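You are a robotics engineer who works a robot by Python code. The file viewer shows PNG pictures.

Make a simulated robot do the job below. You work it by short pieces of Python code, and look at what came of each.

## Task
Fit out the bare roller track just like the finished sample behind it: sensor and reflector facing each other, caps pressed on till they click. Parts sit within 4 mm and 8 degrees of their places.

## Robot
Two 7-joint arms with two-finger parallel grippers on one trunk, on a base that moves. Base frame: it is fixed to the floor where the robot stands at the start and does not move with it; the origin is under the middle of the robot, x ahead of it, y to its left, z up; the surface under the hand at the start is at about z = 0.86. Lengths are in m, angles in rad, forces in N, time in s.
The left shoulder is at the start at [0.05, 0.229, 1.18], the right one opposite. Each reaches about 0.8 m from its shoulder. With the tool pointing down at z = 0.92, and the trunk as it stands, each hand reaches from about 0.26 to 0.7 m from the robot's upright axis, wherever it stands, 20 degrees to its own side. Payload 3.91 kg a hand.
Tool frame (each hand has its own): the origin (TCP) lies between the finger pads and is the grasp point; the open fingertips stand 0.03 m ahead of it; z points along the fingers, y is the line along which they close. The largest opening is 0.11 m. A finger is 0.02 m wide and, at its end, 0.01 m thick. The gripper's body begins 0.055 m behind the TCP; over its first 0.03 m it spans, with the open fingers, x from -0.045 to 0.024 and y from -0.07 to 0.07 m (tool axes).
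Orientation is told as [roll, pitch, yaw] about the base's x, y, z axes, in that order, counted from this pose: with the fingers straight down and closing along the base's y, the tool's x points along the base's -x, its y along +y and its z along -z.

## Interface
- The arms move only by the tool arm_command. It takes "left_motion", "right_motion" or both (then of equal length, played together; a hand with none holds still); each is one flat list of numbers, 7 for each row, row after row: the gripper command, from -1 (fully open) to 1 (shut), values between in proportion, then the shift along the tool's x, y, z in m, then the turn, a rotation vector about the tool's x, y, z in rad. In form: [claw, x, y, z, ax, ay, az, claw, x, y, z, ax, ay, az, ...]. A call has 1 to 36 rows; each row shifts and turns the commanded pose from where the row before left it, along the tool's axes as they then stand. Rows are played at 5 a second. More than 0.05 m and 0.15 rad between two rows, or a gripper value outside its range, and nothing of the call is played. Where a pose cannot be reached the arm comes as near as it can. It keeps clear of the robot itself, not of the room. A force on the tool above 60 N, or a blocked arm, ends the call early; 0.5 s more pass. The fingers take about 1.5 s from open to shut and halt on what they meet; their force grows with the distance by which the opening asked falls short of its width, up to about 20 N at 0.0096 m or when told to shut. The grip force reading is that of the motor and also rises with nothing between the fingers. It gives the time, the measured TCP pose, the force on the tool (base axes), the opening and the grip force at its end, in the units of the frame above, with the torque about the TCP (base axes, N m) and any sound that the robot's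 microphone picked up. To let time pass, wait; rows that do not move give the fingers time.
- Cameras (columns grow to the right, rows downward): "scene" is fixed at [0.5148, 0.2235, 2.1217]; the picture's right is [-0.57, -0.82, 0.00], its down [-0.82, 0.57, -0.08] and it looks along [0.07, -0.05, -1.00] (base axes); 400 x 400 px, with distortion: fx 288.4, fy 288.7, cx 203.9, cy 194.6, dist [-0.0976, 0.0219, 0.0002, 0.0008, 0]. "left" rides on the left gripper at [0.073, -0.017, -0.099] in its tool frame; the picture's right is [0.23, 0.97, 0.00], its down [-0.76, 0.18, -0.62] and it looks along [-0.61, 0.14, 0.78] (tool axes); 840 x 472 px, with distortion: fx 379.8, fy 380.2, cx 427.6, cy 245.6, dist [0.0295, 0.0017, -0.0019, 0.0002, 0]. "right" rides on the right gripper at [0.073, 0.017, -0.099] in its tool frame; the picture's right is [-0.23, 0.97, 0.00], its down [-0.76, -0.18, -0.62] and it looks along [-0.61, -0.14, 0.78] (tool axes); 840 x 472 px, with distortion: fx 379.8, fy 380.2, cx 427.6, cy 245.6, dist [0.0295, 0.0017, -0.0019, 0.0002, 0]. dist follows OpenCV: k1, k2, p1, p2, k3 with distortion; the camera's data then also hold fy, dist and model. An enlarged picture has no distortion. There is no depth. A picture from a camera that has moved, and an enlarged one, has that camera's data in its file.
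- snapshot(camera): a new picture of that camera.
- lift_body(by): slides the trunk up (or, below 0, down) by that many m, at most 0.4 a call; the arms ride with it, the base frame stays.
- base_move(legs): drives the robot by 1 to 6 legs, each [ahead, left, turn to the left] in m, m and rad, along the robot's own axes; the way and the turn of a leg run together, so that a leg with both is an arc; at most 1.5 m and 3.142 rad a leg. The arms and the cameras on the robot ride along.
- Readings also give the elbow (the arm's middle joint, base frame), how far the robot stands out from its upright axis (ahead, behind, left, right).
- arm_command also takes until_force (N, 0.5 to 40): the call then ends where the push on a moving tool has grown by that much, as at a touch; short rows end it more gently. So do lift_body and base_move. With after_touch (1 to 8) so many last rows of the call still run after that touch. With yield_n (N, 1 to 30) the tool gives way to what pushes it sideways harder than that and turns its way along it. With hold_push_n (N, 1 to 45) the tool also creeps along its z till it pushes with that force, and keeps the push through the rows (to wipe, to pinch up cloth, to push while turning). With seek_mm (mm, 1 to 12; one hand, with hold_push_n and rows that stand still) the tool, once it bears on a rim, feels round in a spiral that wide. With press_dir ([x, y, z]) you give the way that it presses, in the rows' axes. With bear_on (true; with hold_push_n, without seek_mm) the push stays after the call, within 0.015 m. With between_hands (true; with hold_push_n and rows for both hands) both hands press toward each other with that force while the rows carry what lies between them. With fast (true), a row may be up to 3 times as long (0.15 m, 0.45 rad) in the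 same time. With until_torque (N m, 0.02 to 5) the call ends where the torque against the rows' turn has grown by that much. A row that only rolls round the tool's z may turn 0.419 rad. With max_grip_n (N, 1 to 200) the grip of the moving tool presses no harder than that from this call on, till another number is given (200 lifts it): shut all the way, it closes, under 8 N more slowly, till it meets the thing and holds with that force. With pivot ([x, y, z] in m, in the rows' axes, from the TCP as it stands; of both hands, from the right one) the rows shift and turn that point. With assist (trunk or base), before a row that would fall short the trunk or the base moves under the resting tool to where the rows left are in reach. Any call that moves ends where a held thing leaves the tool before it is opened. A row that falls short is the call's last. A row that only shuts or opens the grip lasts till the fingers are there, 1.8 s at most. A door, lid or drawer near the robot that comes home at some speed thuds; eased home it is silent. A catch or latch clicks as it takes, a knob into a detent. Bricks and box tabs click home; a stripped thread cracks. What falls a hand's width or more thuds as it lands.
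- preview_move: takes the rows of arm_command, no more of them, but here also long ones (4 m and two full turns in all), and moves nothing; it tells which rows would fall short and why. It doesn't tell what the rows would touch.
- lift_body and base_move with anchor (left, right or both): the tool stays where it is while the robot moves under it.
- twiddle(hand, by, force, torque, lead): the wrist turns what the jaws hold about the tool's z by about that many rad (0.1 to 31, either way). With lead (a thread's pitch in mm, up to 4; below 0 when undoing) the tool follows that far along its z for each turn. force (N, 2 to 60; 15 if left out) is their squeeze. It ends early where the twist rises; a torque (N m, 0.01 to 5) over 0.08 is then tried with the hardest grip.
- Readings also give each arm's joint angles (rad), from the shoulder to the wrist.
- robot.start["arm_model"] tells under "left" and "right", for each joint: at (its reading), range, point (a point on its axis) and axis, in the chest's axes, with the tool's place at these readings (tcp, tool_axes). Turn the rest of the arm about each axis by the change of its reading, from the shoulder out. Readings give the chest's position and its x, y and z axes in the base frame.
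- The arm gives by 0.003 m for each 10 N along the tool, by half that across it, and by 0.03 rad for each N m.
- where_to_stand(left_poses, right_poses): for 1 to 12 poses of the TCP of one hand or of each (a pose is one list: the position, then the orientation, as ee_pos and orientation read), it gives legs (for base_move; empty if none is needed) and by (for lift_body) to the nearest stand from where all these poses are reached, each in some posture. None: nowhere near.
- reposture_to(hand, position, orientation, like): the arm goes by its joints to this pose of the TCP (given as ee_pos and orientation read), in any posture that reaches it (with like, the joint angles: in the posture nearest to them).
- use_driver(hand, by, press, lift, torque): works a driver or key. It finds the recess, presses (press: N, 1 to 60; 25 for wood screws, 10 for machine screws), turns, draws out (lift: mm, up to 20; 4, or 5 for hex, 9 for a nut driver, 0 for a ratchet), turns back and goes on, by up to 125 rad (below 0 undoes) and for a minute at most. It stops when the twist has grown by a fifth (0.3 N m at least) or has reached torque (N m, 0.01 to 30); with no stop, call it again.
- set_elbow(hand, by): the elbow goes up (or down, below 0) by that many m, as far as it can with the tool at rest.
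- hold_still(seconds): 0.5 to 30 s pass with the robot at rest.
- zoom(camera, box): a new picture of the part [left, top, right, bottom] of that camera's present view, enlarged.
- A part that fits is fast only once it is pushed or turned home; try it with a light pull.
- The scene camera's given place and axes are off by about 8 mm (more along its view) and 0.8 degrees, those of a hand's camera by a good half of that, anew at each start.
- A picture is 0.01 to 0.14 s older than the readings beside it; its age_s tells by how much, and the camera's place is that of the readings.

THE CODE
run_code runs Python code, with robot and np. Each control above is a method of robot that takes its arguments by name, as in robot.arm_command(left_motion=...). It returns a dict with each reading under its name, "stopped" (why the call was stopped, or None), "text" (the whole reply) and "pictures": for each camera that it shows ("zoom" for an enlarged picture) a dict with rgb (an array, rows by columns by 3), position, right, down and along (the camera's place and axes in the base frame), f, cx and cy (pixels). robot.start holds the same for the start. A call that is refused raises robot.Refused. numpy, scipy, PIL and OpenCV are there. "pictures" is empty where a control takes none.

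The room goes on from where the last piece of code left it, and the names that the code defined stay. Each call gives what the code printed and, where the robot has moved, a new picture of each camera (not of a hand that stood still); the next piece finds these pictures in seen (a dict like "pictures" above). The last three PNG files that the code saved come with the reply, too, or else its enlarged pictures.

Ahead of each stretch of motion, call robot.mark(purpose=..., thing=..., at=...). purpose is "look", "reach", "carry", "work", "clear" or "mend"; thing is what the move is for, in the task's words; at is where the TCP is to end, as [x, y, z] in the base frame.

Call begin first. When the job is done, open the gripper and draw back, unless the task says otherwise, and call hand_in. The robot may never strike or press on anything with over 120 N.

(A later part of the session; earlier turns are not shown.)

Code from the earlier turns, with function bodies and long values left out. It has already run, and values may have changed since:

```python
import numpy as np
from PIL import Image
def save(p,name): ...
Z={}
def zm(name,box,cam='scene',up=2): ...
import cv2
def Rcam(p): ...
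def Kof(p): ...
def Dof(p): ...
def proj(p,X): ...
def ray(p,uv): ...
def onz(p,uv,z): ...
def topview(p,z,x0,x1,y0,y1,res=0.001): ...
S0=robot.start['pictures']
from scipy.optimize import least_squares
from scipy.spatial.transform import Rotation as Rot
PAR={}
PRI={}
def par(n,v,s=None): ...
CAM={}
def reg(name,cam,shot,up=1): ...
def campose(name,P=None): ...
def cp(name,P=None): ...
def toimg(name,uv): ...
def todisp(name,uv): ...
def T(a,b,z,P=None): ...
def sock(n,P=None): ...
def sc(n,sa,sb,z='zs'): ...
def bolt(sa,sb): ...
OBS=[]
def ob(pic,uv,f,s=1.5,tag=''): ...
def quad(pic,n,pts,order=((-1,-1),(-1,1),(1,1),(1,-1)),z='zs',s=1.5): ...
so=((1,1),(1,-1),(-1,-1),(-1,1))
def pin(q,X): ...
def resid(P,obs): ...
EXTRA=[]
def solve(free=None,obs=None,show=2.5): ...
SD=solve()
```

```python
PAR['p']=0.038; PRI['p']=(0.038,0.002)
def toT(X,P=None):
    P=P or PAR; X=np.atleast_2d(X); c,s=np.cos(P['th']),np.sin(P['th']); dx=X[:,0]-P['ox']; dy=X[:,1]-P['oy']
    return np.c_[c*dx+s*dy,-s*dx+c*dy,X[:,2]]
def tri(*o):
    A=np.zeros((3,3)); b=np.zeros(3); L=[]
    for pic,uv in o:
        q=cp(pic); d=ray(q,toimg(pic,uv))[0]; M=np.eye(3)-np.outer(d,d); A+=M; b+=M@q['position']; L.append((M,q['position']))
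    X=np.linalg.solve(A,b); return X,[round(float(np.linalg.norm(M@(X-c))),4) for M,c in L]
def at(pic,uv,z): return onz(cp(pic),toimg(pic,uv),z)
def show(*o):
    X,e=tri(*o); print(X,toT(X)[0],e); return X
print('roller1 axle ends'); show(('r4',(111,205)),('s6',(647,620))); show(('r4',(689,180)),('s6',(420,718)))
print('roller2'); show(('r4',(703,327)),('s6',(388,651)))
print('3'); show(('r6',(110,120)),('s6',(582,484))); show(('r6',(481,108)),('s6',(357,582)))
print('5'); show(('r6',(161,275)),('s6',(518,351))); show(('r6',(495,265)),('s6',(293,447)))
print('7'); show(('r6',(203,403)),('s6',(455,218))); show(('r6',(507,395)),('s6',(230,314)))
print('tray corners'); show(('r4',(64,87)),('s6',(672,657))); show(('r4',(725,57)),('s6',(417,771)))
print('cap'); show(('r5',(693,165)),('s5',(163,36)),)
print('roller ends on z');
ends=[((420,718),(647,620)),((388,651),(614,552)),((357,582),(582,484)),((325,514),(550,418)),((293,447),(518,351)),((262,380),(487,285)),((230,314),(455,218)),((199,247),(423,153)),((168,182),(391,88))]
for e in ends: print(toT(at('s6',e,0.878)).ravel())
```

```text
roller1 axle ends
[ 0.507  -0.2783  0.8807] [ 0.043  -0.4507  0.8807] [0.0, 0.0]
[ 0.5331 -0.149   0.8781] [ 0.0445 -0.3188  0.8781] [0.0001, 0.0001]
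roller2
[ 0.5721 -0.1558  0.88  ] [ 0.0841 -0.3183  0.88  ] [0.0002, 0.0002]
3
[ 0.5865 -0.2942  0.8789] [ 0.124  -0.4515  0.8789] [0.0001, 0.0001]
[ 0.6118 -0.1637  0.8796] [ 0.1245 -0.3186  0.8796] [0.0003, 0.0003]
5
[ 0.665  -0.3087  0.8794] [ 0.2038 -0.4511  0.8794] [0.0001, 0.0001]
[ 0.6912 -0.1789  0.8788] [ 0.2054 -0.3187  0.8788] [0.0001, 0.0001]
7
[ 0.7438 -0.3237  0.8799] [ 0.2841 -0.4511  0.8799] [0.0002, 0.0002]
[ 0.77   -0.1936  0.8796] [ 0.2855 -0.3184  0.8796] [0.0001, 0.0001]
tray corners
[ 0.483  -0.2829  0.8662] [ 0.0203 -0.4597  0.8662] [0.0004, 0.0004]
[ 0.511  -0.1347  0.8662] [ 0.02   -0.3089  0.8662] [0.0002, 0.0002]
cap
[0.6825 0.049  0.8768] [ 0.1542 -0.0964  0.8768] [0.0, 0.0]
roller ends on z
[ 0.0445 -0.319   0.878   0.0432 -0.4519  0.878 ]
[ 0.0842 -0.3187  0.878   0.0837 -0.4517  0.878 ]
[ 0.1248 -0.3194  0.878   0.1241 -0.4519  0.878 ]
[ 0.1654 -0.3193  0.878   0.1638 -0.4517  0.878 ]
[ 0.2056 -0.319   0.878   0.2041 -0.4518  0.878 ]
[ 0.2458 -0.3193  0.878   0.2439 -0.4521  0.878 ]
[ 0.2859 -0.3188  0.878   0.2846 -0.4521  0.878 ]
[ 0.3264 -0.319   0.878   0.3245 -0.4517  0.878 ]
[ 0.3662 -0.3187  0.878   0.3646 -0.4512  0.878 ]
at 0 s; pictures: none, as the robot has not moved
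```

```python
AM=robot.start['arm_model']
def fk(h,q,full=False):
    m=AM[h]; R=np.eye(3); t=np.zeros(3); pts=[]; ax=[]
    for i in range(7):
        a=np.array(m['axis'][i]); a=a/np.linalg.norm(a); p=np.array(m['point'][i])
        pts.append(R@p+t); ax.append(R@a)
        Ri=cv2.Rodrigues(a*(q[i]-m['at'][i]))[0]; t=R@(p-Ri@p)+t; R=R@Ri
    pos=R@np.array(m['tcp'])+t; Rt=R@np.array(m['tool_axes']).T
    return (pos,Rt,np.array(pts),np.array(ax)) if full else (pos,Rt)
R0=np.diag([-1.,1,-1])
def Rof(rpy): return Rot.from_euler('xyz',rpy).as_matrix()@R0
def rpyof(R): return Rot.from_matrix(R@R0.T).as_euler('xyz')
def Rz(a): return Rot.from_euler('z',a).as_matrix()
def ik(h,pos,R,q0,it=60):
    q=np.array(q0,float); lo,hi=np.array(AM[h]['range']).T
    for k in range(it):
        p,Rt,pts,ax=fk(h,q,True)
        e=np.r_[pos-p,0.3*Rot.from_matrix(R@Rt.T).as_rotvec()]
        if np.linalg.norm(e)<1e-4: break
        J=np.r_[np.cross(ax,p-pts).T,0.3*ax.T]
        act=np.ones(7)
        for _ in range(3):
            Jw=J*act; dq=Jw.T@np.linalg.solve(Jw@Jw.T+1e-4*np.eye(6),e)
            bad=((q<=lo+0.03)&(dq<0))|((q>=hi-0.03)&(dq>0))
            if not bad.any(): break
            act[bad]=0
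        dq*=min(1,0.3/max(1e-9,np.abs(dq).max())); q=np.clip(q+dq,lo+0.03,hi-0.03)
    return q,np.linalg.norm(e)
def tochest(stand,pos,R):
    x,y,hd,z=stand; Rr=Rz(hd); return Rr.T@(np.array(pos)-[x,y,z]),Rr.T@R
for h in('left','right'):
    p,Rt,pts,ax=fk(h,AM[h]['at'],True); print(h,np.linalg.norm(pts[3]-pts[1]),np.linalg.norm(pts[5]-pts[3]),np.linalg.norm(p-pts[5]))
    print(fk(h,np.zeros(7),True)[2])
for nm,uv,zs in [('rknee',(410,185),(0.35,0.45,0.55)),('lknee',(275,275),(0.35,0.45,0.55)),('rfoot',(352,222),(0.03,)),('chest',(442,370),(1.0,1.1,1.2)),('pelvis',(405,455),(0.7,0.8,0.9)),('lhip',(325,490),(0.7,0.8,0.9,1.1))]:
    print(nm,[at('s7',uv,z)[0].round(3) for z in zs])
print('edge',toT(at('s4',[(420,799),(799,630)],0.86)))
zm('s8',[230,200,350,320])
```

```text
left 0.3106532150163587 0.3005745331860303 0.19000034210495517
[[ 0.05    0.1646  0.    ]
 [ 0.05    0.229   0.    ]
 [ 0.05    0.229  -0.093 ]
 [ 0.07    0.229  -0.31  ]
 [ 0.05    0.2289 -0.4059]
 [ 0.0501  0.229  -0.6099]
 [ 0.0501  0.2289 -0.6649]]
right 0.3106529413992406 0.30072420920172027 0.19
[[ 0.05   -0.1646  0.    ]
 [ 0.05   -0.229   0.    ]
 [ 0.05   -0.229  -0.093 ]
 [ 0.07   -0.2289 -0.31  ]
 [ 0.05   -0.229  -0.4061]
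 [ 0.0501 -0.229  -0.6101]
 [ 0.0501 -0.229  -0.6651]]
rknee [array([ 0.159, -0.196,  0.35 ]), array([ 0.179, -0.172,  0.45 ]), array([ 0.2  , -0.148,  0.55 ])]
lknee [array([0.167, 0.112, 0.35 ]), array([0.187, 0.118, 0.45 ]), array([0.207, 0.124, 0.55 ])]
rfoot [array([ 0.101, -0.118,  0.03 ])]
chest [array([0.095, 0.056, 1.   ]), array([0.133, 0.071, 1.1  ]), array([0.171, 0.086, 1.2  ])]
pelvis [array([-0.087,  0.129,  0.7  ]), array([-0.044,  0.135,  0.8  ]), array([-0.001,  0.142,  0.9  ])]
lhip [array([-0.06 ,  0.256,  0.7  ]), array([-0.019,  0.253,  0.8  ]), array([0.022, 0.251, 0.9  ]), array([0.103, 0.247, 1.1  ])]
edge [[-0.14    0.1367  0.86  ]
 [-0.1404 -0.0136  0.86  ]]
at 0 s; pictures: s8.png
```

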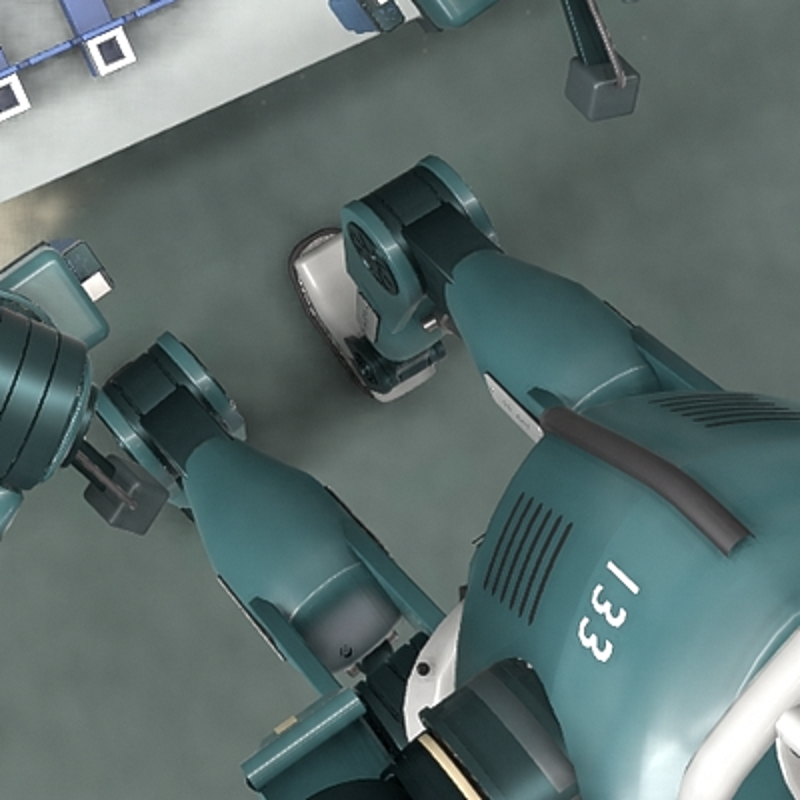

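```python
print(robot.preview_move(right_motion=[-1,0.02,0,0.01,0,0,0.1]))
for P in ([1.2,0.2,0.95],[1.1,0.5,0.9],[0.95,0.1,0.9],[1.0,0.4,0.9],[0.9,0.4,0.9]):
    r=robot.where_to_stand(left_poses=[P+[0,0,0]]); print(P,r['text'].replace('\n',' '), toT([r['legs'][0][:2]+[0]]) if r['legs'] else '')
th=PAR['th']
def pose6(a,b,z,yaw): return list(T(a,b,z))+[0,0,th+yaw]
r=robot.where_to_stand(right_poses=[pose6(0.044,-0.385,0.9,-np.pi/2),pose6(0.366,-0.385,0.9,-np.pi/2),pose6(0,0.152,0.93,0),pose6(0,-0.152,0.93,0),pose6(0.366,-0.385,0.96,-np.pi/2)]); print(r['text'],toT([r['legs'][0][:2]+[0]]))
def standT(a,b,hd,z=1.18): X=T(a,b,0); return (X[0],X[1],th+np.radians(hd),z)
def test(h,st,poses,q0=None):
    q=np.array(q0 if q0 is not None else AM[h]['at'])
    for p in poses:
        pc,Rc=tochest(st,p[:3],Rof(p[3:])); p0,Ra=fk(h,q)
        rv=Rot.from_matrix(Rc@Ra.T).as_rotvec()
        for s in np.linspace(0.1,1,10): q,e=ik(h,p0+(pc-p0)*s,Rot.from_rotvec(rv*s).as_matrix()@Ra,q)
        pts=fk(h,q,True)[2]
        print(toT(p[:3])[0].round(3),'e %.3f'%e,q.round(2),'d %.3f'%np.linalg.norm(pts[5]-pts[1]),'elb',pts[3].round(2),'tcp',pc.round(2))
ps=[pose6(0.044,-0.385,0.9,-np.pi/2),pose6(0,0.152,0.93,0),pose6(0.2,-0.385,0.9,-np.pi/2),pose6(0.366,-0.385,0.9,-np.pi/2),pose6(0,-0.152,0.93,0)]
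for st in [(-0.35,-0.17,25),(-0.33,-0.14,15)]:
    print(st); test('right',standT(*st),ps)
```

```text
{'stopped': None, 'text': 'every row is in reach', 'every row is in reach': '', 'pictures': {}}
[1.2, 0.2, 0.95] legs: None by: None 
[1.1, 0.5, 0.9] legs: None by: None 
[0.95, 0.1, 0.9] legs: [[0.225, 0.15, 0.0], [0.0, 0.0, -1.571]] by: -0.2 [[-0.3141 -0.0827  0.    ]]
[1.0, 0.4, 0.9] legs: [[0.3, 0.525, 0.0], [0.0, 0.0, -1.571]] by: -0.2 [[-0.3105  0.2997  0.    ]]
[0.9, 0.4, 0.9] legs: [[0.225, 0.225, 0.0], [0.0, 0.0, -0.524]] by: -0.1 [[-0.3281 -0.009   0.    ]]
legs: [[0.15, 0.075, 0.0], [0.0, 0.0, 0.524]]
by: 0.0 [[-0.3738 -0.1704  0.    ]]
(-0.35, -0.17, 25)
[ 0.044 -0.385  0.9  ] e 0.000 [ 1.22  1.66 -1.61  2.36 -1.83  1.28 -0.39] d 0.269 elb [ 0.04 -0.54  0.  ] tcp [ 0.27 -0.36 -0.28]
[-0.     0.152  0.93 ] e 0.000 [ 1.42 -0.24 -1.56  1.02 -1.72  1.53 -1.45] d 0.553 elb [ 0.34 -0.14 -0.04] tcp [ 0.45  0.14 -0.25]
[ 0.2   -0.385  0.9  ] e 0.000 [ 1.27  1.36 -1.51  1.76 -1.68  1.36 -0.72] d 0.419 elb [ 0.13 -0.53 -0.02] tcp [ 0.41 -0.43 -0.28]
[ 0.366 -0.385  0.9  ] e 0.000 [ 1.36  0.85 -1.48  0.76 -1.62  1.42 -1.23] d 0.582 elb [ 0.26 -0.45 -0.04] tcp [ 0.56 -0.5  -0.28]
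[ 0.    -0.152  0.93 ] e 0.000 [ 1.36  0.76 -1.58  2.26 -1.78  1.55 -1.21] d 0.298 elb [ 0.28 -0.43 -0.05] tcp [ 0.32 -0.13 -0.25]
(-0.33, -0.14, 15)
[ 0.044 -0.385  0.9  ] e 0.000 [ 1.23  1.5  -1.57  2.31 -1.83  1.33 -0.47] d 0.284 elb [ 0.09 -0.54 -0.01] tcp [ 0.3  -0.33 -0.28]
[-0.     0.152  0.93 ] e 0.001 [ 1.4  -0.37 -1.57  1.04 -1.74  1.54 -1.47] d 0.549 elb [ 0.33 -0.1  -0.05] tcp [ 0.39  0.2  -0.25]
[ 0.2   -0.385  0.9  ] e 0.000 [ 1.28  1.17 -1.48  1.7  -1.71  1.41 -0.78] d 0.433 elb [ 0.18 -0.51 -0.04] tcp [ 0.45 -0.37 -0.28]
[ 0.366 -0.385  0.9  ] e 0.000 [ 1.38  0.6  -1.46  0.57 -1.66  1.44 -1.34] d 0.596 elb [ 0.31 -0.39 -0.05] tcp [ 0.61 -0.42 -0.28]
[ 0.    -0.152  0.93 ] e 0.000 [ 1.36  0.64 -1.58  2.24 -1.79  1.57 -1.28] d 0.303 elb [ 0.3  -0.4  -0.06] tcp [ 0.32 -0.1  -0.25]
at 0 s; pictures: scene
```

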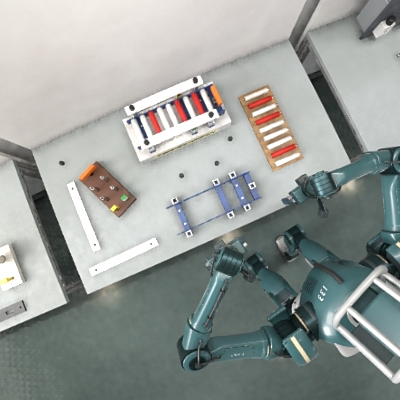

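```python
LAST=robot.start
def tcp(h,r=None):
    r=r or LAST; return np.array(r[h+'_ee_pos']),Rof(r[h+'_orientation'])
SHOT={}
def shot(name,box,cam,sid,save=True):
    p=robot.zoom(camera=cam,box=box)['pictures']['zoom']; Z[name]=p; up=2 if cam=='scene' else 1
    reg(name,cam,sid,up)
    if cam!='scene': SHOT[sid]=(tcp(cam),LAST[cam+'_grip_width'])
    if save:
        im=Image.fromarray(p['rgb']); im.resize((im.width*up,im.height*up),Image.BICUBIC).save(name+'.png')
    return p
shot('rf0a',[190,185,370,286],'right','R0'); shot('rf0b',[540,115,720,216],'right','R0')
shot('lf0a',[165,125,345,226],'left','L0',False); shot('lf0b',[480,190,660,291],'left','L0',False)
Image.fromarray(np.vstack([Z['lf0a']['rgb'],Z['lf0b']['rgb']])).save('lf0.png')
```

```text
at 0 s; pictures: rf0a.png, rf0b.png, lf0.png
```

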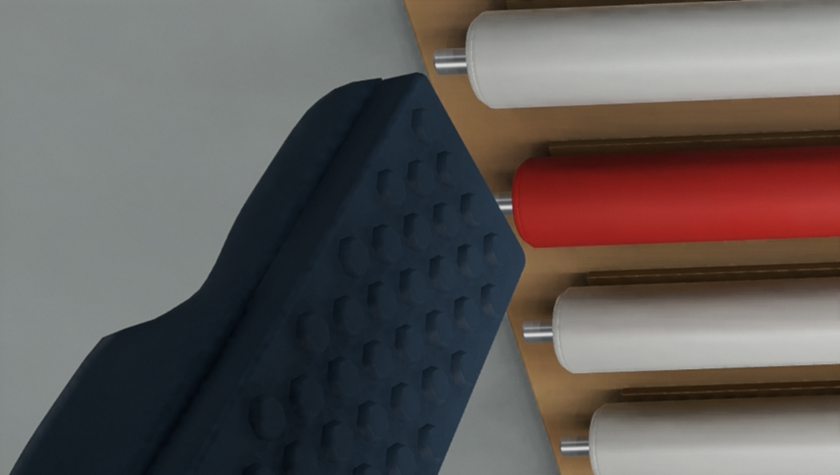

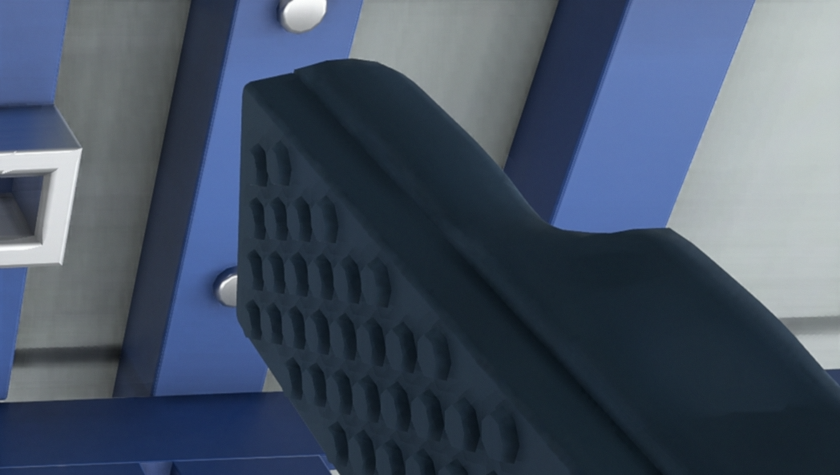

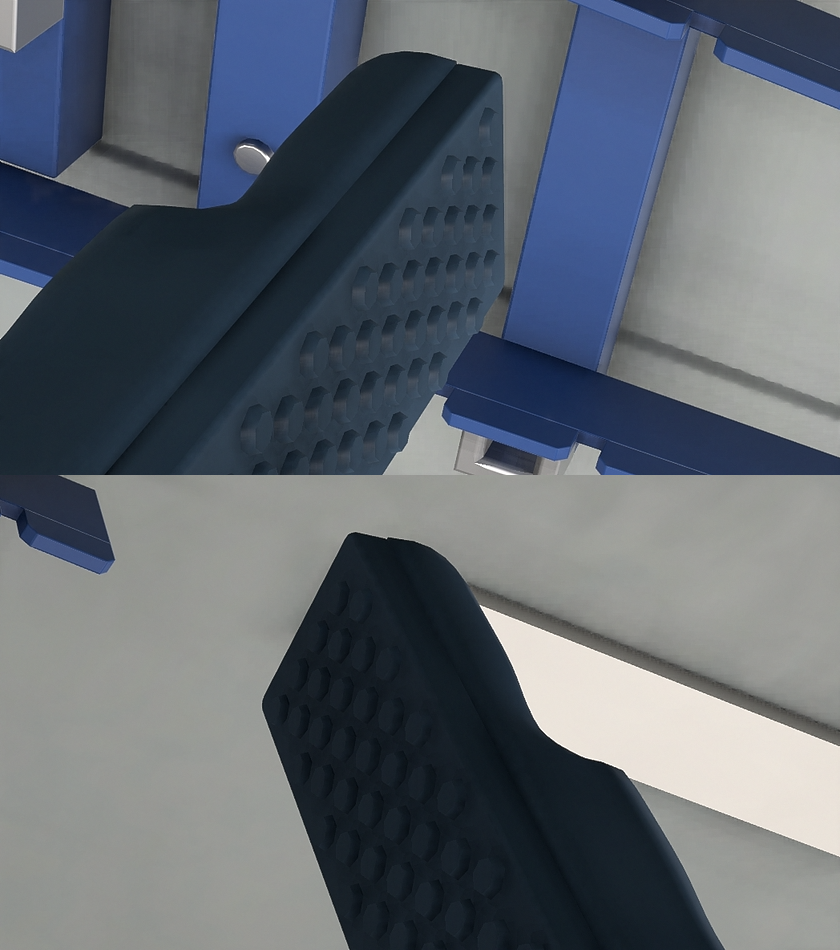

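```python
MT={'right':np.array([0.073,0.017,-0.099]),'left':np.array([0.073,-0.017,-0.099])}
def mountR(s):
    al=np.array([-0.073,-s*0.017,0.0])
    al=al/np.linalg.norm(al); rt=np.array([al[1],-al[0],0]); c=0.7823; sn=np.sqrt(1-c*c)
    A=al*sn+[0,0,c]; return np.stack([rt,np.cross(A,rt),A],1)
MR={'right':mountR(1),'left':mountR(-1)}
for h in MR: print(h, (tcp(h)[1].T@Rcam(S0[h])).T.ravel(), MR[h].T.ravel())
def toolof(pic):
    p=Z[pic]; h=CAM[pic][0]; U,_,Vt=np.linalg.svd(Rcam(p)); R=U@Vt@MR[h].T; return p['position']-R@MT[h],R
par('fx',0.0095,0.002); par('fz',0.0297,0.0006); par('fy',0.0,0.0007)
def finger(pic,uv,sx,sy,s=3):
    sid=CAM[pic][1]; wd=SHOT[sid][1]; h=CAM[pic][0]; p0,R=toolof(pic); Rc=R@MR[h]
    def f(P):
        # the shot's own pose noise moves camera and fingers alike
        X=p0+R@[sx*P['fx'],sy*(wd/2+P['fy']),P['fz']]; c=Z[pic]['position']
        w=np.array([P[f'{sid}_w{i}'] for i in range(3)]); t=np.array([P[f'{sid}_t{i}'] for i in range(3)])
        return c+Rc@t+Rc@cv2.Rodrigues(w)[0]@Rc.T@(X-c)
    ob(pic,uv,f,s,'finger')
finger('rf0a',(423,73),1,-1); finger('rf0a',(526,261),-1,-1); finger('rf0b',(244,84),1,1); finger('rf0b',(237,316),-1,1)
finger('lf0a',(501,73),1,-1); finger('lf0a',(504,283),-1,-1); finger('lf0b',(351,57),1,1); finger('lf0b',(262,230),-1,1)
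def report(SD,names=None):
    print(' | '.join(f'{n} {PAR[n]:.4f}±{SD[n]:.4f}' for n in (names or SD) if n in SD and not (n[0] in 'RL' and n[1].isdigit())))
SD=solve(); report(SD)

def upd(r):
    global LAST
    LAST=r; return r
def base_to(a,b,hd,**k):
    X=T(a,b,0); x,y,h0=LAST['robot x, y, heading']; d=Rz(h0).T@[X[0]-x,X[1]-y,0]; t=PAR['th']+np.radians(hd)-h0
    if abs(t)>1e-6:
        V=np.array([[np.sin(t),-(1-np.cos(t))],[1-np.cos(t),np.sin(t)]])/t; d=np.linalg.solve(V,d[:2])
    leg=[float(d[0]),float(d[1]),float(t)]; print('leg',leg)
    r=upd(robot.base_move(legs=[leg],**k)); x,y,h0=r['robot x, y, heading']; print(r['stopped'],'stand',toT([x,y,0])[0],np.degrees(h0-PAR['th'])); return r
robot.mark(purpose='reach',thing='rollers',at=[float(v) for v in T(0.044,-0.385,0.96)])
r=base_to(-0.35,-0.17,27); print(r['text'])
```

```text
right [-0.226   0.9741 -0.0018 -0.7607 -0.1777 -0.6241 -0.6084 -0.1396  0.7812] [-0.2268  0.9739  0.     -0.7619 -0.1774 -0.6229 -0.6067 -0.1413  0.7823]
left [ 0.2283  0.9736  0.0008 -0.7607  0.1789 -0.624  -0.6075  0.1418  0.7815] [ 0.2268  0.9739  0.     -0.7619  0.1774 -0.6229 -0.6067  0.1413  0.7823]
rms 0.5066098211610175
scene_t0 -0.0028±0.0060 | scene_w0 -0.0045±0.0051 | scene_t1 -0.0016±0.0062 | scene_w1 -0.0043±0.0050 | scene_t2 0.0165±0.0037 | scene_w2 -0.0053±0.0021 | left_t0 0.0041±0.0004 | left_w0 0.0065±0.0027 | left_t1 0.0001±0.0006 | left_w1 0.0034±0.0024 | left_t2 -0.0050±0.0018 | left_w2 -0.0064±0.0016 | right_t0 -0.0018±0.0004 | right_w0 0.0006±0.0028 | right_t1 -0.0019±0.0006 | right_w1 -0.0012±0.0026 | right_t2 0.0085±0.0017 | right_w2 0.0047±0.0016 | ox 0.5482±0.0017 | oy 0.1732±0.0008 | th -0.1855±0.0019 | p 0.0380±0.0020 | A 0.0749±0.0003 | Bs 0.1899±0.0008 | w 0.0247±0.0001 | zs 0.9030±0.0025 | zc 0.8817±0.0026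 | z0 0.8588±0.0027 | bolt 0.0300±0.0002 | zb 0.8842±0.0026 | Bp 0.1330±0.0006 | Bn 0.0570±0.0003 | fx 0.0095±0.0001 | fz 0.0296±0.0006 | fy 0.0002±0.0006
leg [0.1798458395410366, 0.04391586469287092, 0.28577017856882536]
None stand [-0.3549 -0.1742  0.    ] 26.726688900482554
time_s: 1.8
left_ee_pos: [0.4776, 0.4054, 1.1829]
left_orientation: [-0.001, 0.001, 0.287]
left_contact_force: [-0.8, 0.4, -0.3]
left_wrist_torque: [0.02, -0.02, -0.01]
left_grip_width: 0.1101
left_finger_force: 0.0
left_joint angles: [2.096, 0.937, -1.583, 1.881, 2.005, -1.859, 1.007]
left_elbow: [0.2538, 0.5817, 1.2812]
right_ee_pos: [0.5853, 0.0946, 1.1362]
right_orientation: [0.0, 0.0, 0.285]
right_contact_force: [0.8, 0.2, 0.5]
right_wrist_torque: [-0.02, 0.01, 0.0]
right_grip_width: 0.1099
right_finger_force: 0.0
right_joint angles: [1.723, 0.517, -1.278, 1.81, -1.346, 1.892, -1.791]
right_elbow: [0.5859, -0.1919, 1.2298]
trunk travel left (down, up): [-0.4, 0.103]
robot x, y, heading: [0.1673, 0.0674, 0.281]
stands out: [0.451, 0.295, 0.529, 0.429]
chest position: [0.17, 0.0693, 1.18]
chest axes: [[0.9595, 0.2816, -0.0006], [-0.2816, 0.9595, -0.0003], [0.0005, 0.0004, 1.0]]
at 2 s; pictures: scene, right, left
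```

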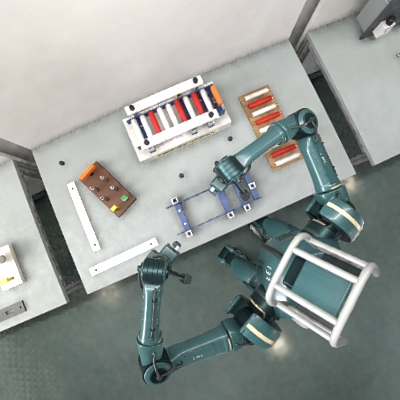

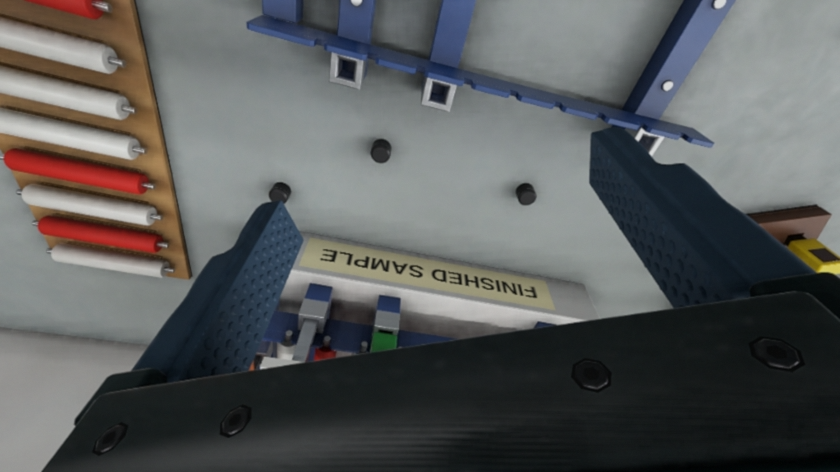

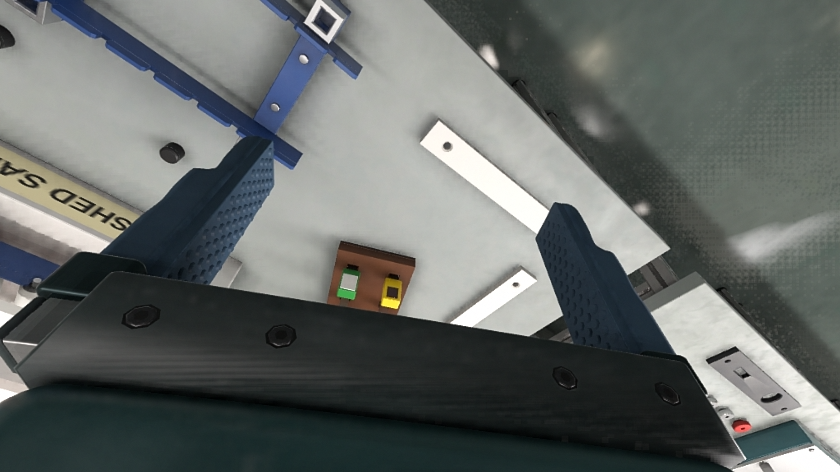

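```python
shot('r10',[300,10,500,122],'right','R1'); shot('r11',[250,270,430,371],'right','R1'); shot('r12',[570,0,770,175],'right','R1')
```

```text
at 2 s; pictures: r10.png, r11.png, r12.png
```

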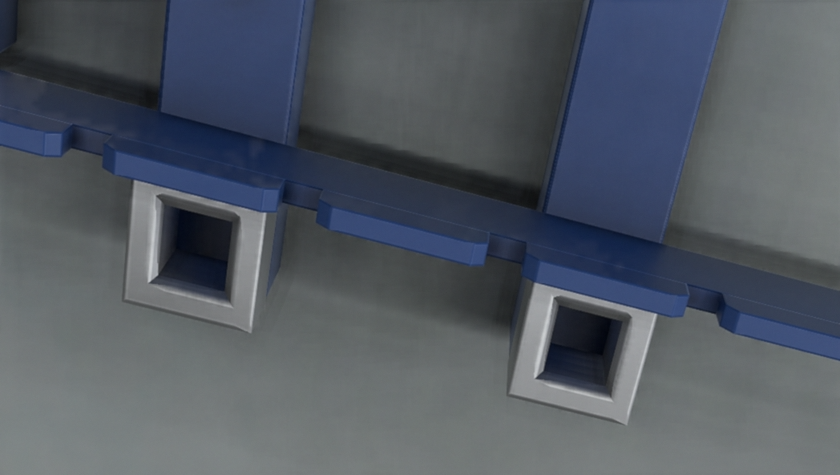

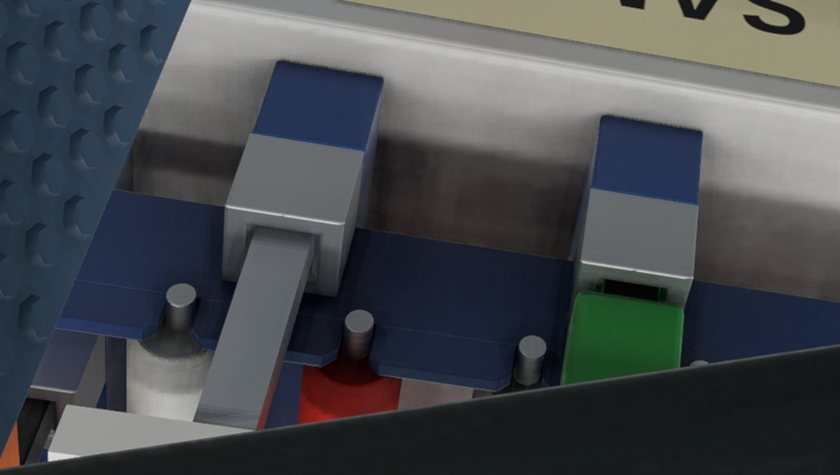

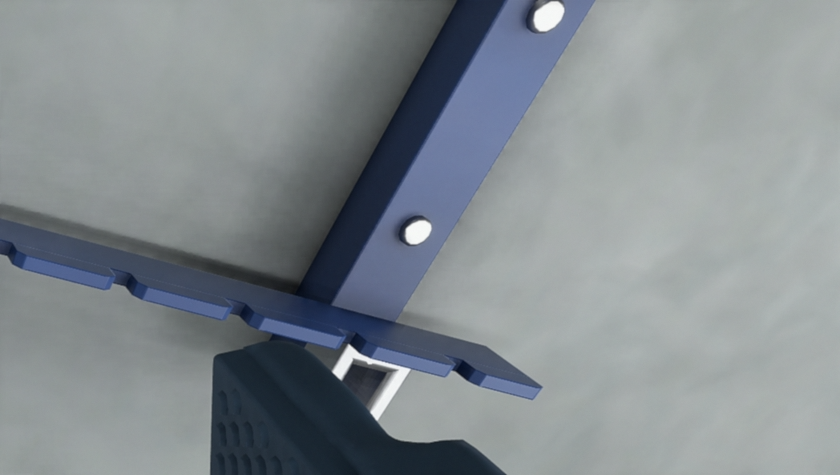

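```python
shot('l10',[230,0,430,112],'left','L1'); shot('l11',[305,232,445,311],'left','L1'); shot('l12',[400,105,560,195],'left','L1')
shot('l13',[440,255,580,334],'left','L1',False); shot('l14',[110,110,310,222],'left','L1',False); shot('r13',[0,30,260,290],'right','R1',False); shot('r14',[250,120,560,220],'right','R1',False)
```

```text
at 2 s; pictures: l10.png, l11.png, l12.png
```

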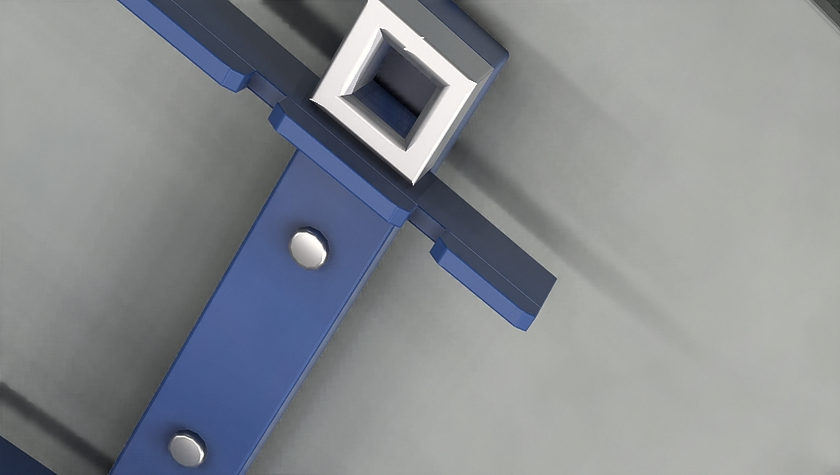

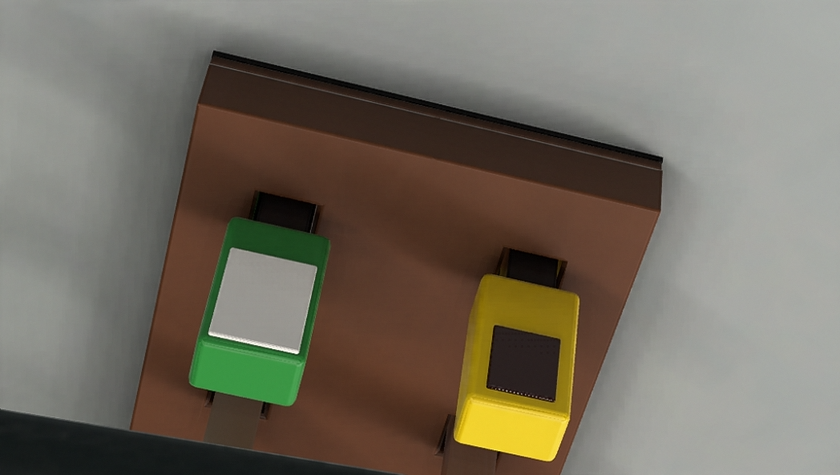

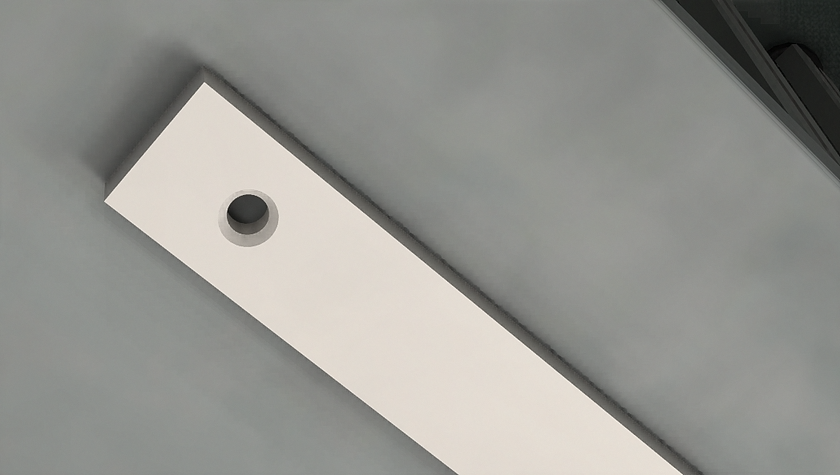

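```python
for n,v in dict(A=0.075,Bs=0.19,Bp=0.133,Bn=0.057,bolt=0.03,p=0.038).items(): par(n,v,0.0001)
quad('r10','PF2',[None,None,(251,332),(123,299)]); quad('r10','SF',[None,None,(628,424),(508,394)])
ob('r12',(547,15),bolt(-1,1),2); ob('r12',(417,231),bolt(1,1),2)
quad('l10','PN1',[None,(476,82),(413,184),(312,100)]); ob('l10',(308,248),bolt(-1,1),2); ob('l10',(186,449),bolt(1,1),2)
for n,v in dict(Pi=0.058,Po=0.062,zn=0.908,nw=0.003,zp=0.915,ntw=0.006).items(): par(n,v)
def notch(k,sa,io,sb,top):
    return lambda P:T(sa*P[io],k*P['p']+sb*P['ntw' if top else 'nw'],P['zp' if top else 'zn'],P)
for uv,a in [((287,180),(-3,1,'Pi',-1,0)),((321,189),(-3,1,'Pi',1,0)),((283,202),(-3,1,'Po',-1,0)),((116,153),(-4,1,'Pi',1,1)),((265,190),(-3,1,'Pi',-1,1)),((114,174),(-4,1,'Po',1,1)),((262,211),(-3,1,'Po',-1,1)),((490,232),(-2,1,'Pi',-1,0)),((526,241),(-2,1,'Pi',1,0))]: ob('r10',uv,notch(*a),2,'notch')
for uv,a in [((425,178),(-4,-1,'Po',-1,0)),((457,192),(-4,-1,'Po',1,0)),((408,187),(-4,-1,'Po',-1,1)),((406,204),(-4,-1,'Pi',-1,1)),((450,211),(-4,-1,'Po',1,1)),((449,229),(-4,-1,'Pi',1,1))]: ob('l5',uv,notch(*a),2,'notch')
for uv,a in [((254,70),(3,-1,'Po',-1,0)),((286,97),(3,-1,'Po',1,0)),((417,206),(4,-1,'Po',-1,0)),((446,230),(4,-1,'Po',1,0))]: ob('l10',uv,notch(*a),2,'notch')
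# tray rollers
for n,v in dict(ra=0.044,rb=-0.385,rth=-0.01,rp=0.04,rz=0.878,rl=0.066).items(): par(n,v)
def tray(i,s,P=None):
    P=P or PAR; c,sn=np.cos(P['rth']),np.sin(P['rth']); da,db=i*P['rp'],s*P['rl']
    return T(P['ra']+c*da-sn*db,P['rb']+sn*da+c*db,P['rz'],P)
def trayf(i,s): return lambda P:tray(i,s,P)
for i,e in enumerate(ends): ob('s6',e[0],trayf(i,1),2.5,'axle'); ob('s6',e[1],trayf(i,-1),2.5,'axle')
for pic,uv,i,s in [('r4',(111,205),0,-1),('r4',(689,180),0,1),('r4',(703,327),1,1),('r6',(110,120),2,-1),('r6',(481,108),2,1),('r6',(161,275),4,-1),('r6',(495,265),4,1),('r6',(203,403),6,-1),('r6',(507,395),6,1)]: ob(pic,uv,trayf(i,s),2.5,'axle')
SD=solve(); report(SD)
def overlay(pic,pts=(),segs=(),name=None):
    q=cp(pic); up=CAM[pic][2]; im=np.array(Image.fromarray(q['rgb']).resize((q['rgb'].shape[1]*up,q['rgb'].shape[0]*up),Image.BICUBIC))
    def pp(X):
        c=(np.array(X)-q['position'])@Rcam(q)
        if c[2]<0.01: return None
        u=todisp(pic,proj(q,X)[0]); return tuple(int(round(v*16)) for v in np.clip(u,-3000,3000))
    for X in pts:
        u=pp(X)
        if u: cv2.circle(im,u,40,(0,255,0),1,cv2.LINE_AA,4)
    for A,B in segs:
        u,v=pp(A),pp(B)
        if u and v: cv2.line(im,u,v,(255,0,255),1,cv2.LINE_AA,4)
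    Image.fromarray(im).save((name or pic)+'.png'); return im
overlay('r13',[tray(i,s) for i in range(9) for s in(1,-1)]);
for h in('left','right'):
    p,R=tcp(h); q=toolof('l10' if h=='left' else 'r10'); print(h,p-q[0],Rot.from_matrix(R@q[1].T).as_rotvec())
```

```text
rms 0.7357077844934179
  off l5 notch [-13.302   -0.6897]
  off l5 notch [-12.3191  -0.4008]
scene_t0 -0.0030±0.0050 | scene_w0 -0.0023±0.0041 | scene_t1 0.0012±0.0049 | scene_w1 -0.0041±0.0041 | scene_t2 0.0158±0.0018 | scene_w2 -0.0055±0.0017 | left_t0 0.0041±0.0004 | left_w0 0.0061±0.0023 | left_t1 0.0001±0.0006 | left_w1 0.0033±0.0021 | left_t2 -0.0055±0.0017 | left_w2 -0.0067±0.0014 | right_t0 -0.0016±0.0004 | right_w0 -0.0006±0.0023 | right_t1 -0.0021±0.0005 | right_w1 -0.0022±0.0021 | right_t2 0.0081±0.0016 | right_w2 0.0042±0.0014 | ox 0.5481±0.0009 | oy 0.1732±0.0005 | th -0.1853±0.0016 | p 0.0380±0.0000 | A 0.0750±0.0001 | Bs 0.1900±0.0001 | w 0.0247±0.0001 | zs 0.9031±0.0015 | zc 0.8818±0.0016 | z0 0.8588±0.0016 | bolt 0.0300±0.0001 | zb 0.8845±0.0016 | Bp 0.1330±0.0001 | Bn 0.0570±0.0001 | fx 0.0096±0.0001 | fz 0.0296±0.0006 | fy 0.0004±0.0006 | Pi 0.0574±0.0002 | Po 0.0613±0.0002 | zn 0.9087±0.0016 | nw 0.0034±0.0001 | zp 0.9175±0.0016 | ntw 0.0056±0.0002 | ra 0.0436±0.0006 | rb -0.3829±0.0005 | rth -0.0019±0.0021 | rp 0.0400±0.0001 | rz 0.8783±0.0019 | rl 0.0661±0.0003
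left [0.0003 0.     0.0013] [0.0002 0.0001 0.0005]
right [0.0011 0.0003 0.0001] [-0.0002  0.001   0.0006]
at 2 s; pictures: r13.png
```

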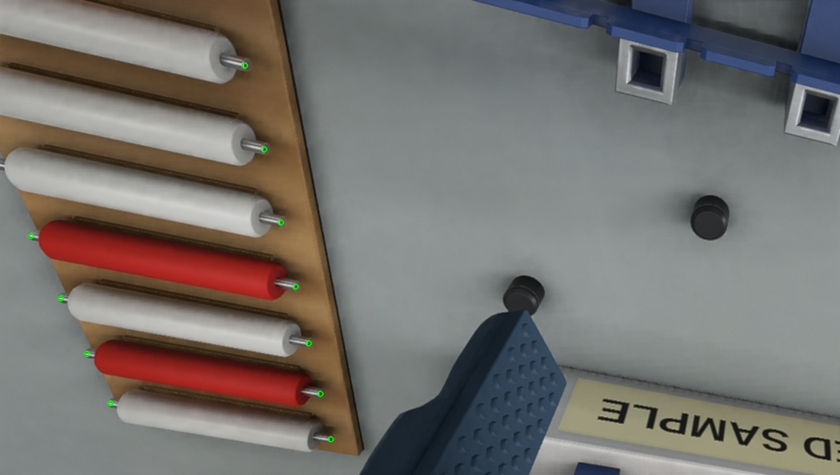

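```python
OBS[:]=[o for o in OBS if not(o[0]=='l5' and o[4]=='notch' and o[1][0]<410)]
SD=solve()
def gw(w): return float(np.clip(1-2*w/0.11,-1,1))
CMD={}; GRIP={'left':-1.0,'right':-1.0}
def meas(h,r=None):
    r=r or LAST; p=np.array(r[h+'_ee_pos']); e=np.array(r[h+'_orientation'],float)
    pic=r.get('pictures',{}).get(h)
    if pic is not None:
        U,_,Vt=np.linalg.svd(Rcam(pic)); R=U@Vt@MR[h].T; p2=pic['position']-R@MT[h]
        if np.linalg.norm(p2-p)<0.004: p=(p+p2)/2
    return np.r_[p,e]
def sync(h,K=1.0):
    m=meas(h)
    if h in CMD:
        m[5]+=2*np.pi*np.round((CMD[h][5]-m[5])/(2*np.pi)); CMD[h]=CMD[h]+K*(m-CMD[h])
    else: CMD[h]=m
def W(a,b,z,yaw,g,roll=0,pitch=0):
    return np.r_[T(a,b,z),roll,pitch,PAR['th']+yaw,g]
def curve(wps,blend):
    wps=[np.array(w,float) for w in wps]; out=[wps[0]]
    for i in range(1,len(wps)-1):
        A,B,C=wps[i-1],wps[i],wps[i+1]; r=blend[i-1] if hasattr(blend,'__len__') else blend
        la,lc=np.linalg.norm((A-B)[:3]),np.linalg.norm((C-B)[:3])
        rin,rout=r if hasattr(r,'__len__') else (r,r)
        fa=min(rin/max(la,1e-6),1.0 if i==1 else 0.5); fc=min(rout/max(lc,1e-6),1.0 if i==len(wps)-2 else 0.5)
        P0,P2=B+(A-B)*fa,B+(C-B)*fc
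        out+=list(np.linspace(out[-1],P0,40)[1:])
        for t in np.linspace(0,1,60)[1:]: out.append((1-t)**2*P0+2*t*(1-t)*B+t*t*P2)
    out+=list(np.linspace(out[-1],wps[-1],40)[1:]); return np.array(out)
def timing(C,v=0.044,w=0.135,acc=0.014,vend=0.004,n=None):
    d=np.diff(C,axis=0); dp=np.linalg.norm(d[:,:3],axis=1); dr=np.linalg.norm(d[:,3:6],axis=1)
    ds=np.maximum(np.maximum(dp,dr*v/w),1e-9); s=np.r_[0,np.cumsum(ds)]; L=s[-1]; sm=(s[1:]+s[:-1])/2
    vel=np.minimum(v,np.minimum(np.sqrt(0.004**2+2*acc*sm),np.sqrt(vend**2+2*0.6*acc*(L-sm))))
    t=np.r_[0,np.cumsum(ds/vel)]; N=n or max(1,int(np.ceil(t[-1])))
    tt=np.linspace(0,t[-1],N+1); return np.stack([np.interp(tt,t,C[:,j]) for j in range(7)],1)
def rows(S):
    out=[]
    for A,B in zip(S[:-1],S[1:]):
        Ra,Rb=Rof(A[3:6]),Rof(B[3:6])
        out+=[float(np.clip(B[6],-1,1))]+[float(x) for x in Ra.T@(B[:3]-A[:3])]+[float(x) for x in Rot.from_matrix(Ra.T@Rb).as_rotvec()]
    return out
def plan(h,wps,blend=0.04,**k):
    return timing(curve([np.r_[CMD[h],GRIP[h]]]+list(wps),blend),**k)
def status(h,r=None):
    r=r or LAST; m=meas(h,r); t=toT(m[:3])[0]
    snd=[l for l in r['text'].split('\n') if not l.startswith(('left_','right_','time_s','trunk','robot x','stands out','chest'))]
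    print(f"{h}: T({t[0]:.4f},{t[1]:.4f},{t[2]:.4f}) rp({m[3]:.3f},{m[4]:.3f}) yawT {np.degrees((m[5]-PAR['th']+np.pi)%(2*np.pi)-np.pi):.2f} F{r[h+'_contact_force']} M{r[h+'_wrist_torque']} w {r[h+'_grip_width']} gf {r[h+'_finger_force']} stop={r['stopped']} t={r['time_s']}",snd if snd else '')
def play(K=0.5,quiet=False,**kw):
    S={h:kw.pop(h) for h in('left','right') if h in kw}
    r=upd(robot.arm_command(**{h+'_motion':rows(s) for h,s in S.items()},**kw))
    for h,s in S.items():
        CMD[h]=s[-1,:6].copy(); GRIP[h]=float(s[-1,6]); m=meas(h); e=m-CMD[h]; e[5]=(e[5]+np.pi)%(2*np.pi)-np.pi
        sync(h,1.0 if (r['stopped'] or np.linalg.norm(e[:3])>0.004) else K)
        if not quiet: status(h); print('   err mm',(Rz(-PAR['th'])@e[:3]*1000).round(1),'mrad',(e[3:]*1000).round(1),'rows',len(s)-1)
    return r
def prev(**S): return robot.preview_move(**{h+'_motion':rows(s) for h,s in S.items()})['text']
def mark(purpose,thing,w): robot.mark(purpose=purpose,thing=thing,at=[round(float(v),4) for v in w[:3]])
sync('left'); sync('right')
print(toT(CMD['left'][:3]),toT(CMD['right'][:3]))
def trayW(i,z,g):
    X=toT(tray(i,0))[0]; return W(X[0],X[1],z,-np.pi/2+PAR['rth'],g)
w1=trayW(0,0.945,gw(0.030)); w0=trayW(0,1.02,gw(0.030))
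SR=plan('right',[w0,w1],blend=[(0.15,0.06)])
wl=W(-0.17,0.40,1.13,np.radians(27),-1)
SL=plan('left',[wl],n=len(SR)-1)
print(len(SR),prev(left=SL,right=SR))
```

```text
rms 0.47951646942786963
[[-0.1119  0.2152  1.1829]] [[ 0.0512 -0.0705  1.1362]]
21 every row is in reach
at 2 s; pictures: scene
```

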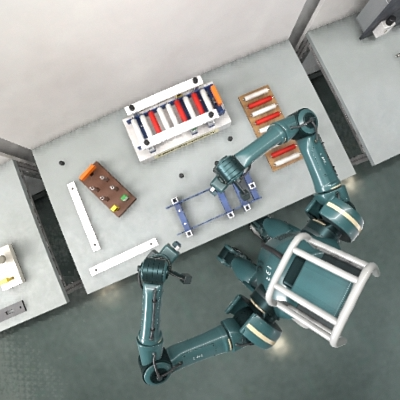

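```python
mark('reach','white roller',w1)
r=play(left=SL,right=SR); print(r['right_joint angles'],r['right_elbow'],r['chest position'])
shot('r20',[300,0,600,170],'right','R2'); shot('r21',[290,150,590,320],'right','R2')
```

```text
left: T(-0.1684,0.3998,1.1303) rp(0.000,0.001) yawT 27.06 F[0.1, 0.0, -0.9] M[0.01, 0.03, -0.03] w 0.1101 gf 0.0 stop=None t=6.4 ["left joints allow a turn about the tool's z of: [3.316, -2.618]", "right joints allow a turn about the tool's z of: [3.316, -2.443]"]
   err mm [ 1.6 -0.2  0.3] mrad [0.  1.  1.1] rows 20
right: T(0.0440,-0.3827,0.9441) rp(-0.006,-0.001) yawT -90.11 F[1.4, -0.2, -0.7] M[-0.04, 0.0, 0.0] w 0.0304 gf 0.0 stop=None t=6.4 ["left joints allow a turn about the tool's z of: [3.316, -2.618]", "right joints allow a turn about the tool's z of: [3.316, -2.443]"]
   err mm [ 0.4  0.1 -0.9] mrad [-6.  -1.  -0.2] rows 20
[1.559, 1.751, -1.745, 2.416, -1.703, 1.45, -0.428] [0.3323, -0.444, 1.1727] [0.1698, 0.0693, 1.1785]
at 6 s; pictures: scene, right, left, r20.png, r21.png
```

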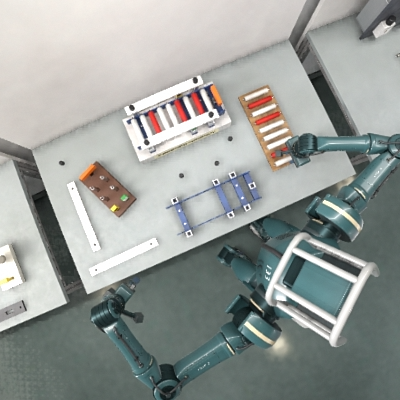

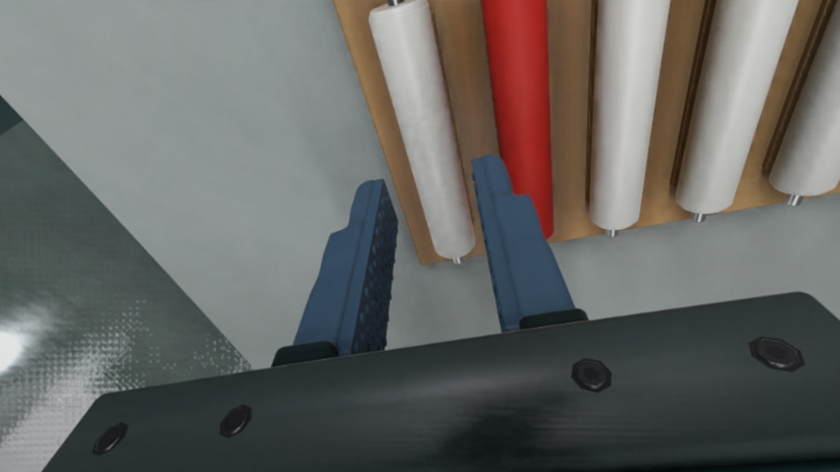

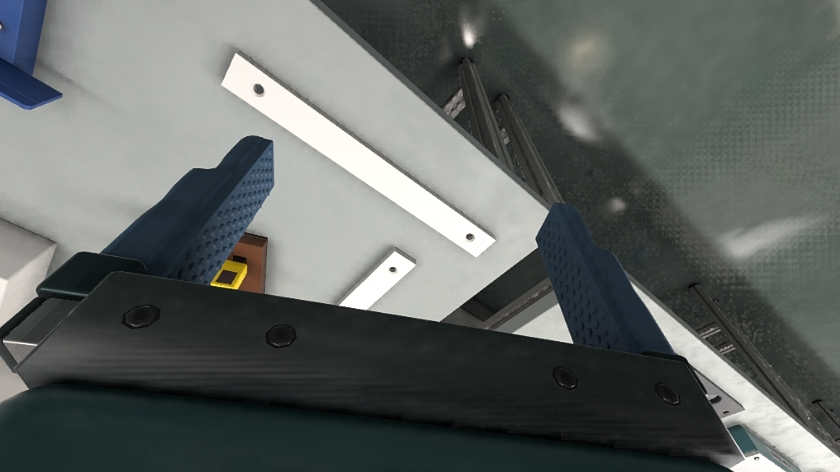

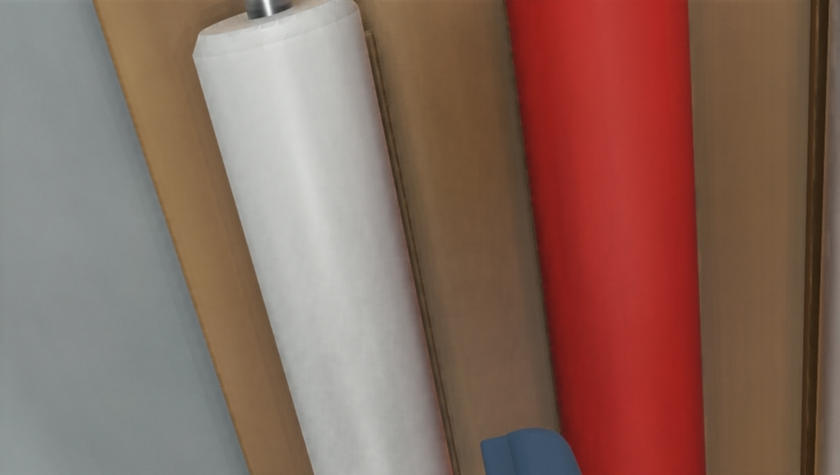

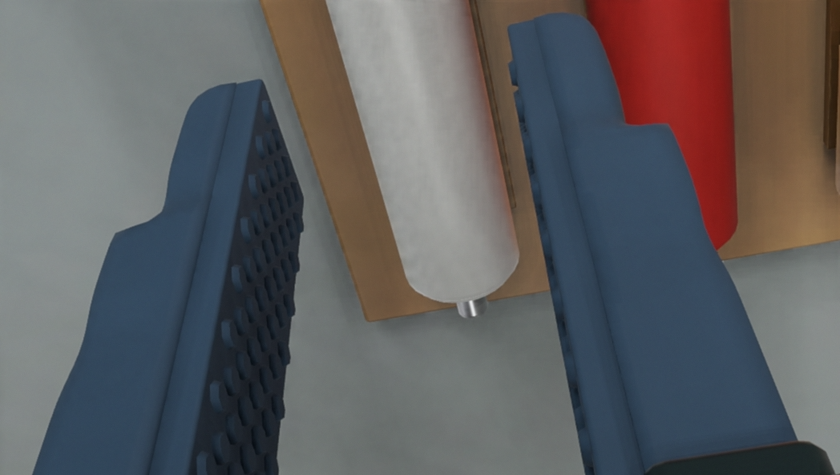

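```python
shot('r22',[580,160,840,306],'right','R2',False)
shot('l20',[200,35,340,114],'left','L2',False); shot('l21',[360,205,520,295],'left','L2',False)
def boxsegs(f,sx,sy,z0,z1):
    c=[(-sx,-sy),(sx,-sy),(sx,sy),(-sx,sy)]; s=[]
    for i in range(4):
        a,b=c[i],c[(i+1)%4]; s+=[(f(*a,z0),f(*b,z0)),(f(*a,z1),f(*b,z1)),(f(*a,z0),f(*a,z1))]
    return s
def circ(c,u,v,r,n=24):
    P=[np.array(c)+r*(np.cos(t)*np.array(u)+np.sin(t)*np.array(v)) for t in np.linspace(0,2*np.pi,n+1)]; return list(zip(P[:-1],P[1:]))
def rollersegs(A,B,r=0.011,hl=0.055):
    A,B=np.array(A),np.array(B); d=(B-A)/np.linalg.norm(B-A); u=np.cross(d,[0,0,1]); u/=np.linalg.norm(u); v=np.cross(u,d); m=(A+B)/2
    return circ(A,u,v,0.0025,12)+circ(B,u,v,0.0025,12)+circ(m+d*hl,u,v,r)+circ(m-d*hl,u,v,r)
sg=sum([rollersegs(tray(i,1),tray(i,-1)) for i in range(6)],[])
p0,Rt=toolof('r21'); fp=[p0+Rt@[sx*PAR['fx'],sy*(0.0152+PAR['fy']),PAR['fz']] for sx in(1,-1) for sy in(1,-1)]
overlay('r20',fp,sg); overlay('r21',fp,sg); overlay('r22',fp,sg);
```

```text
at 6 s; pictures: r20.png, r21.png, r22.png
```

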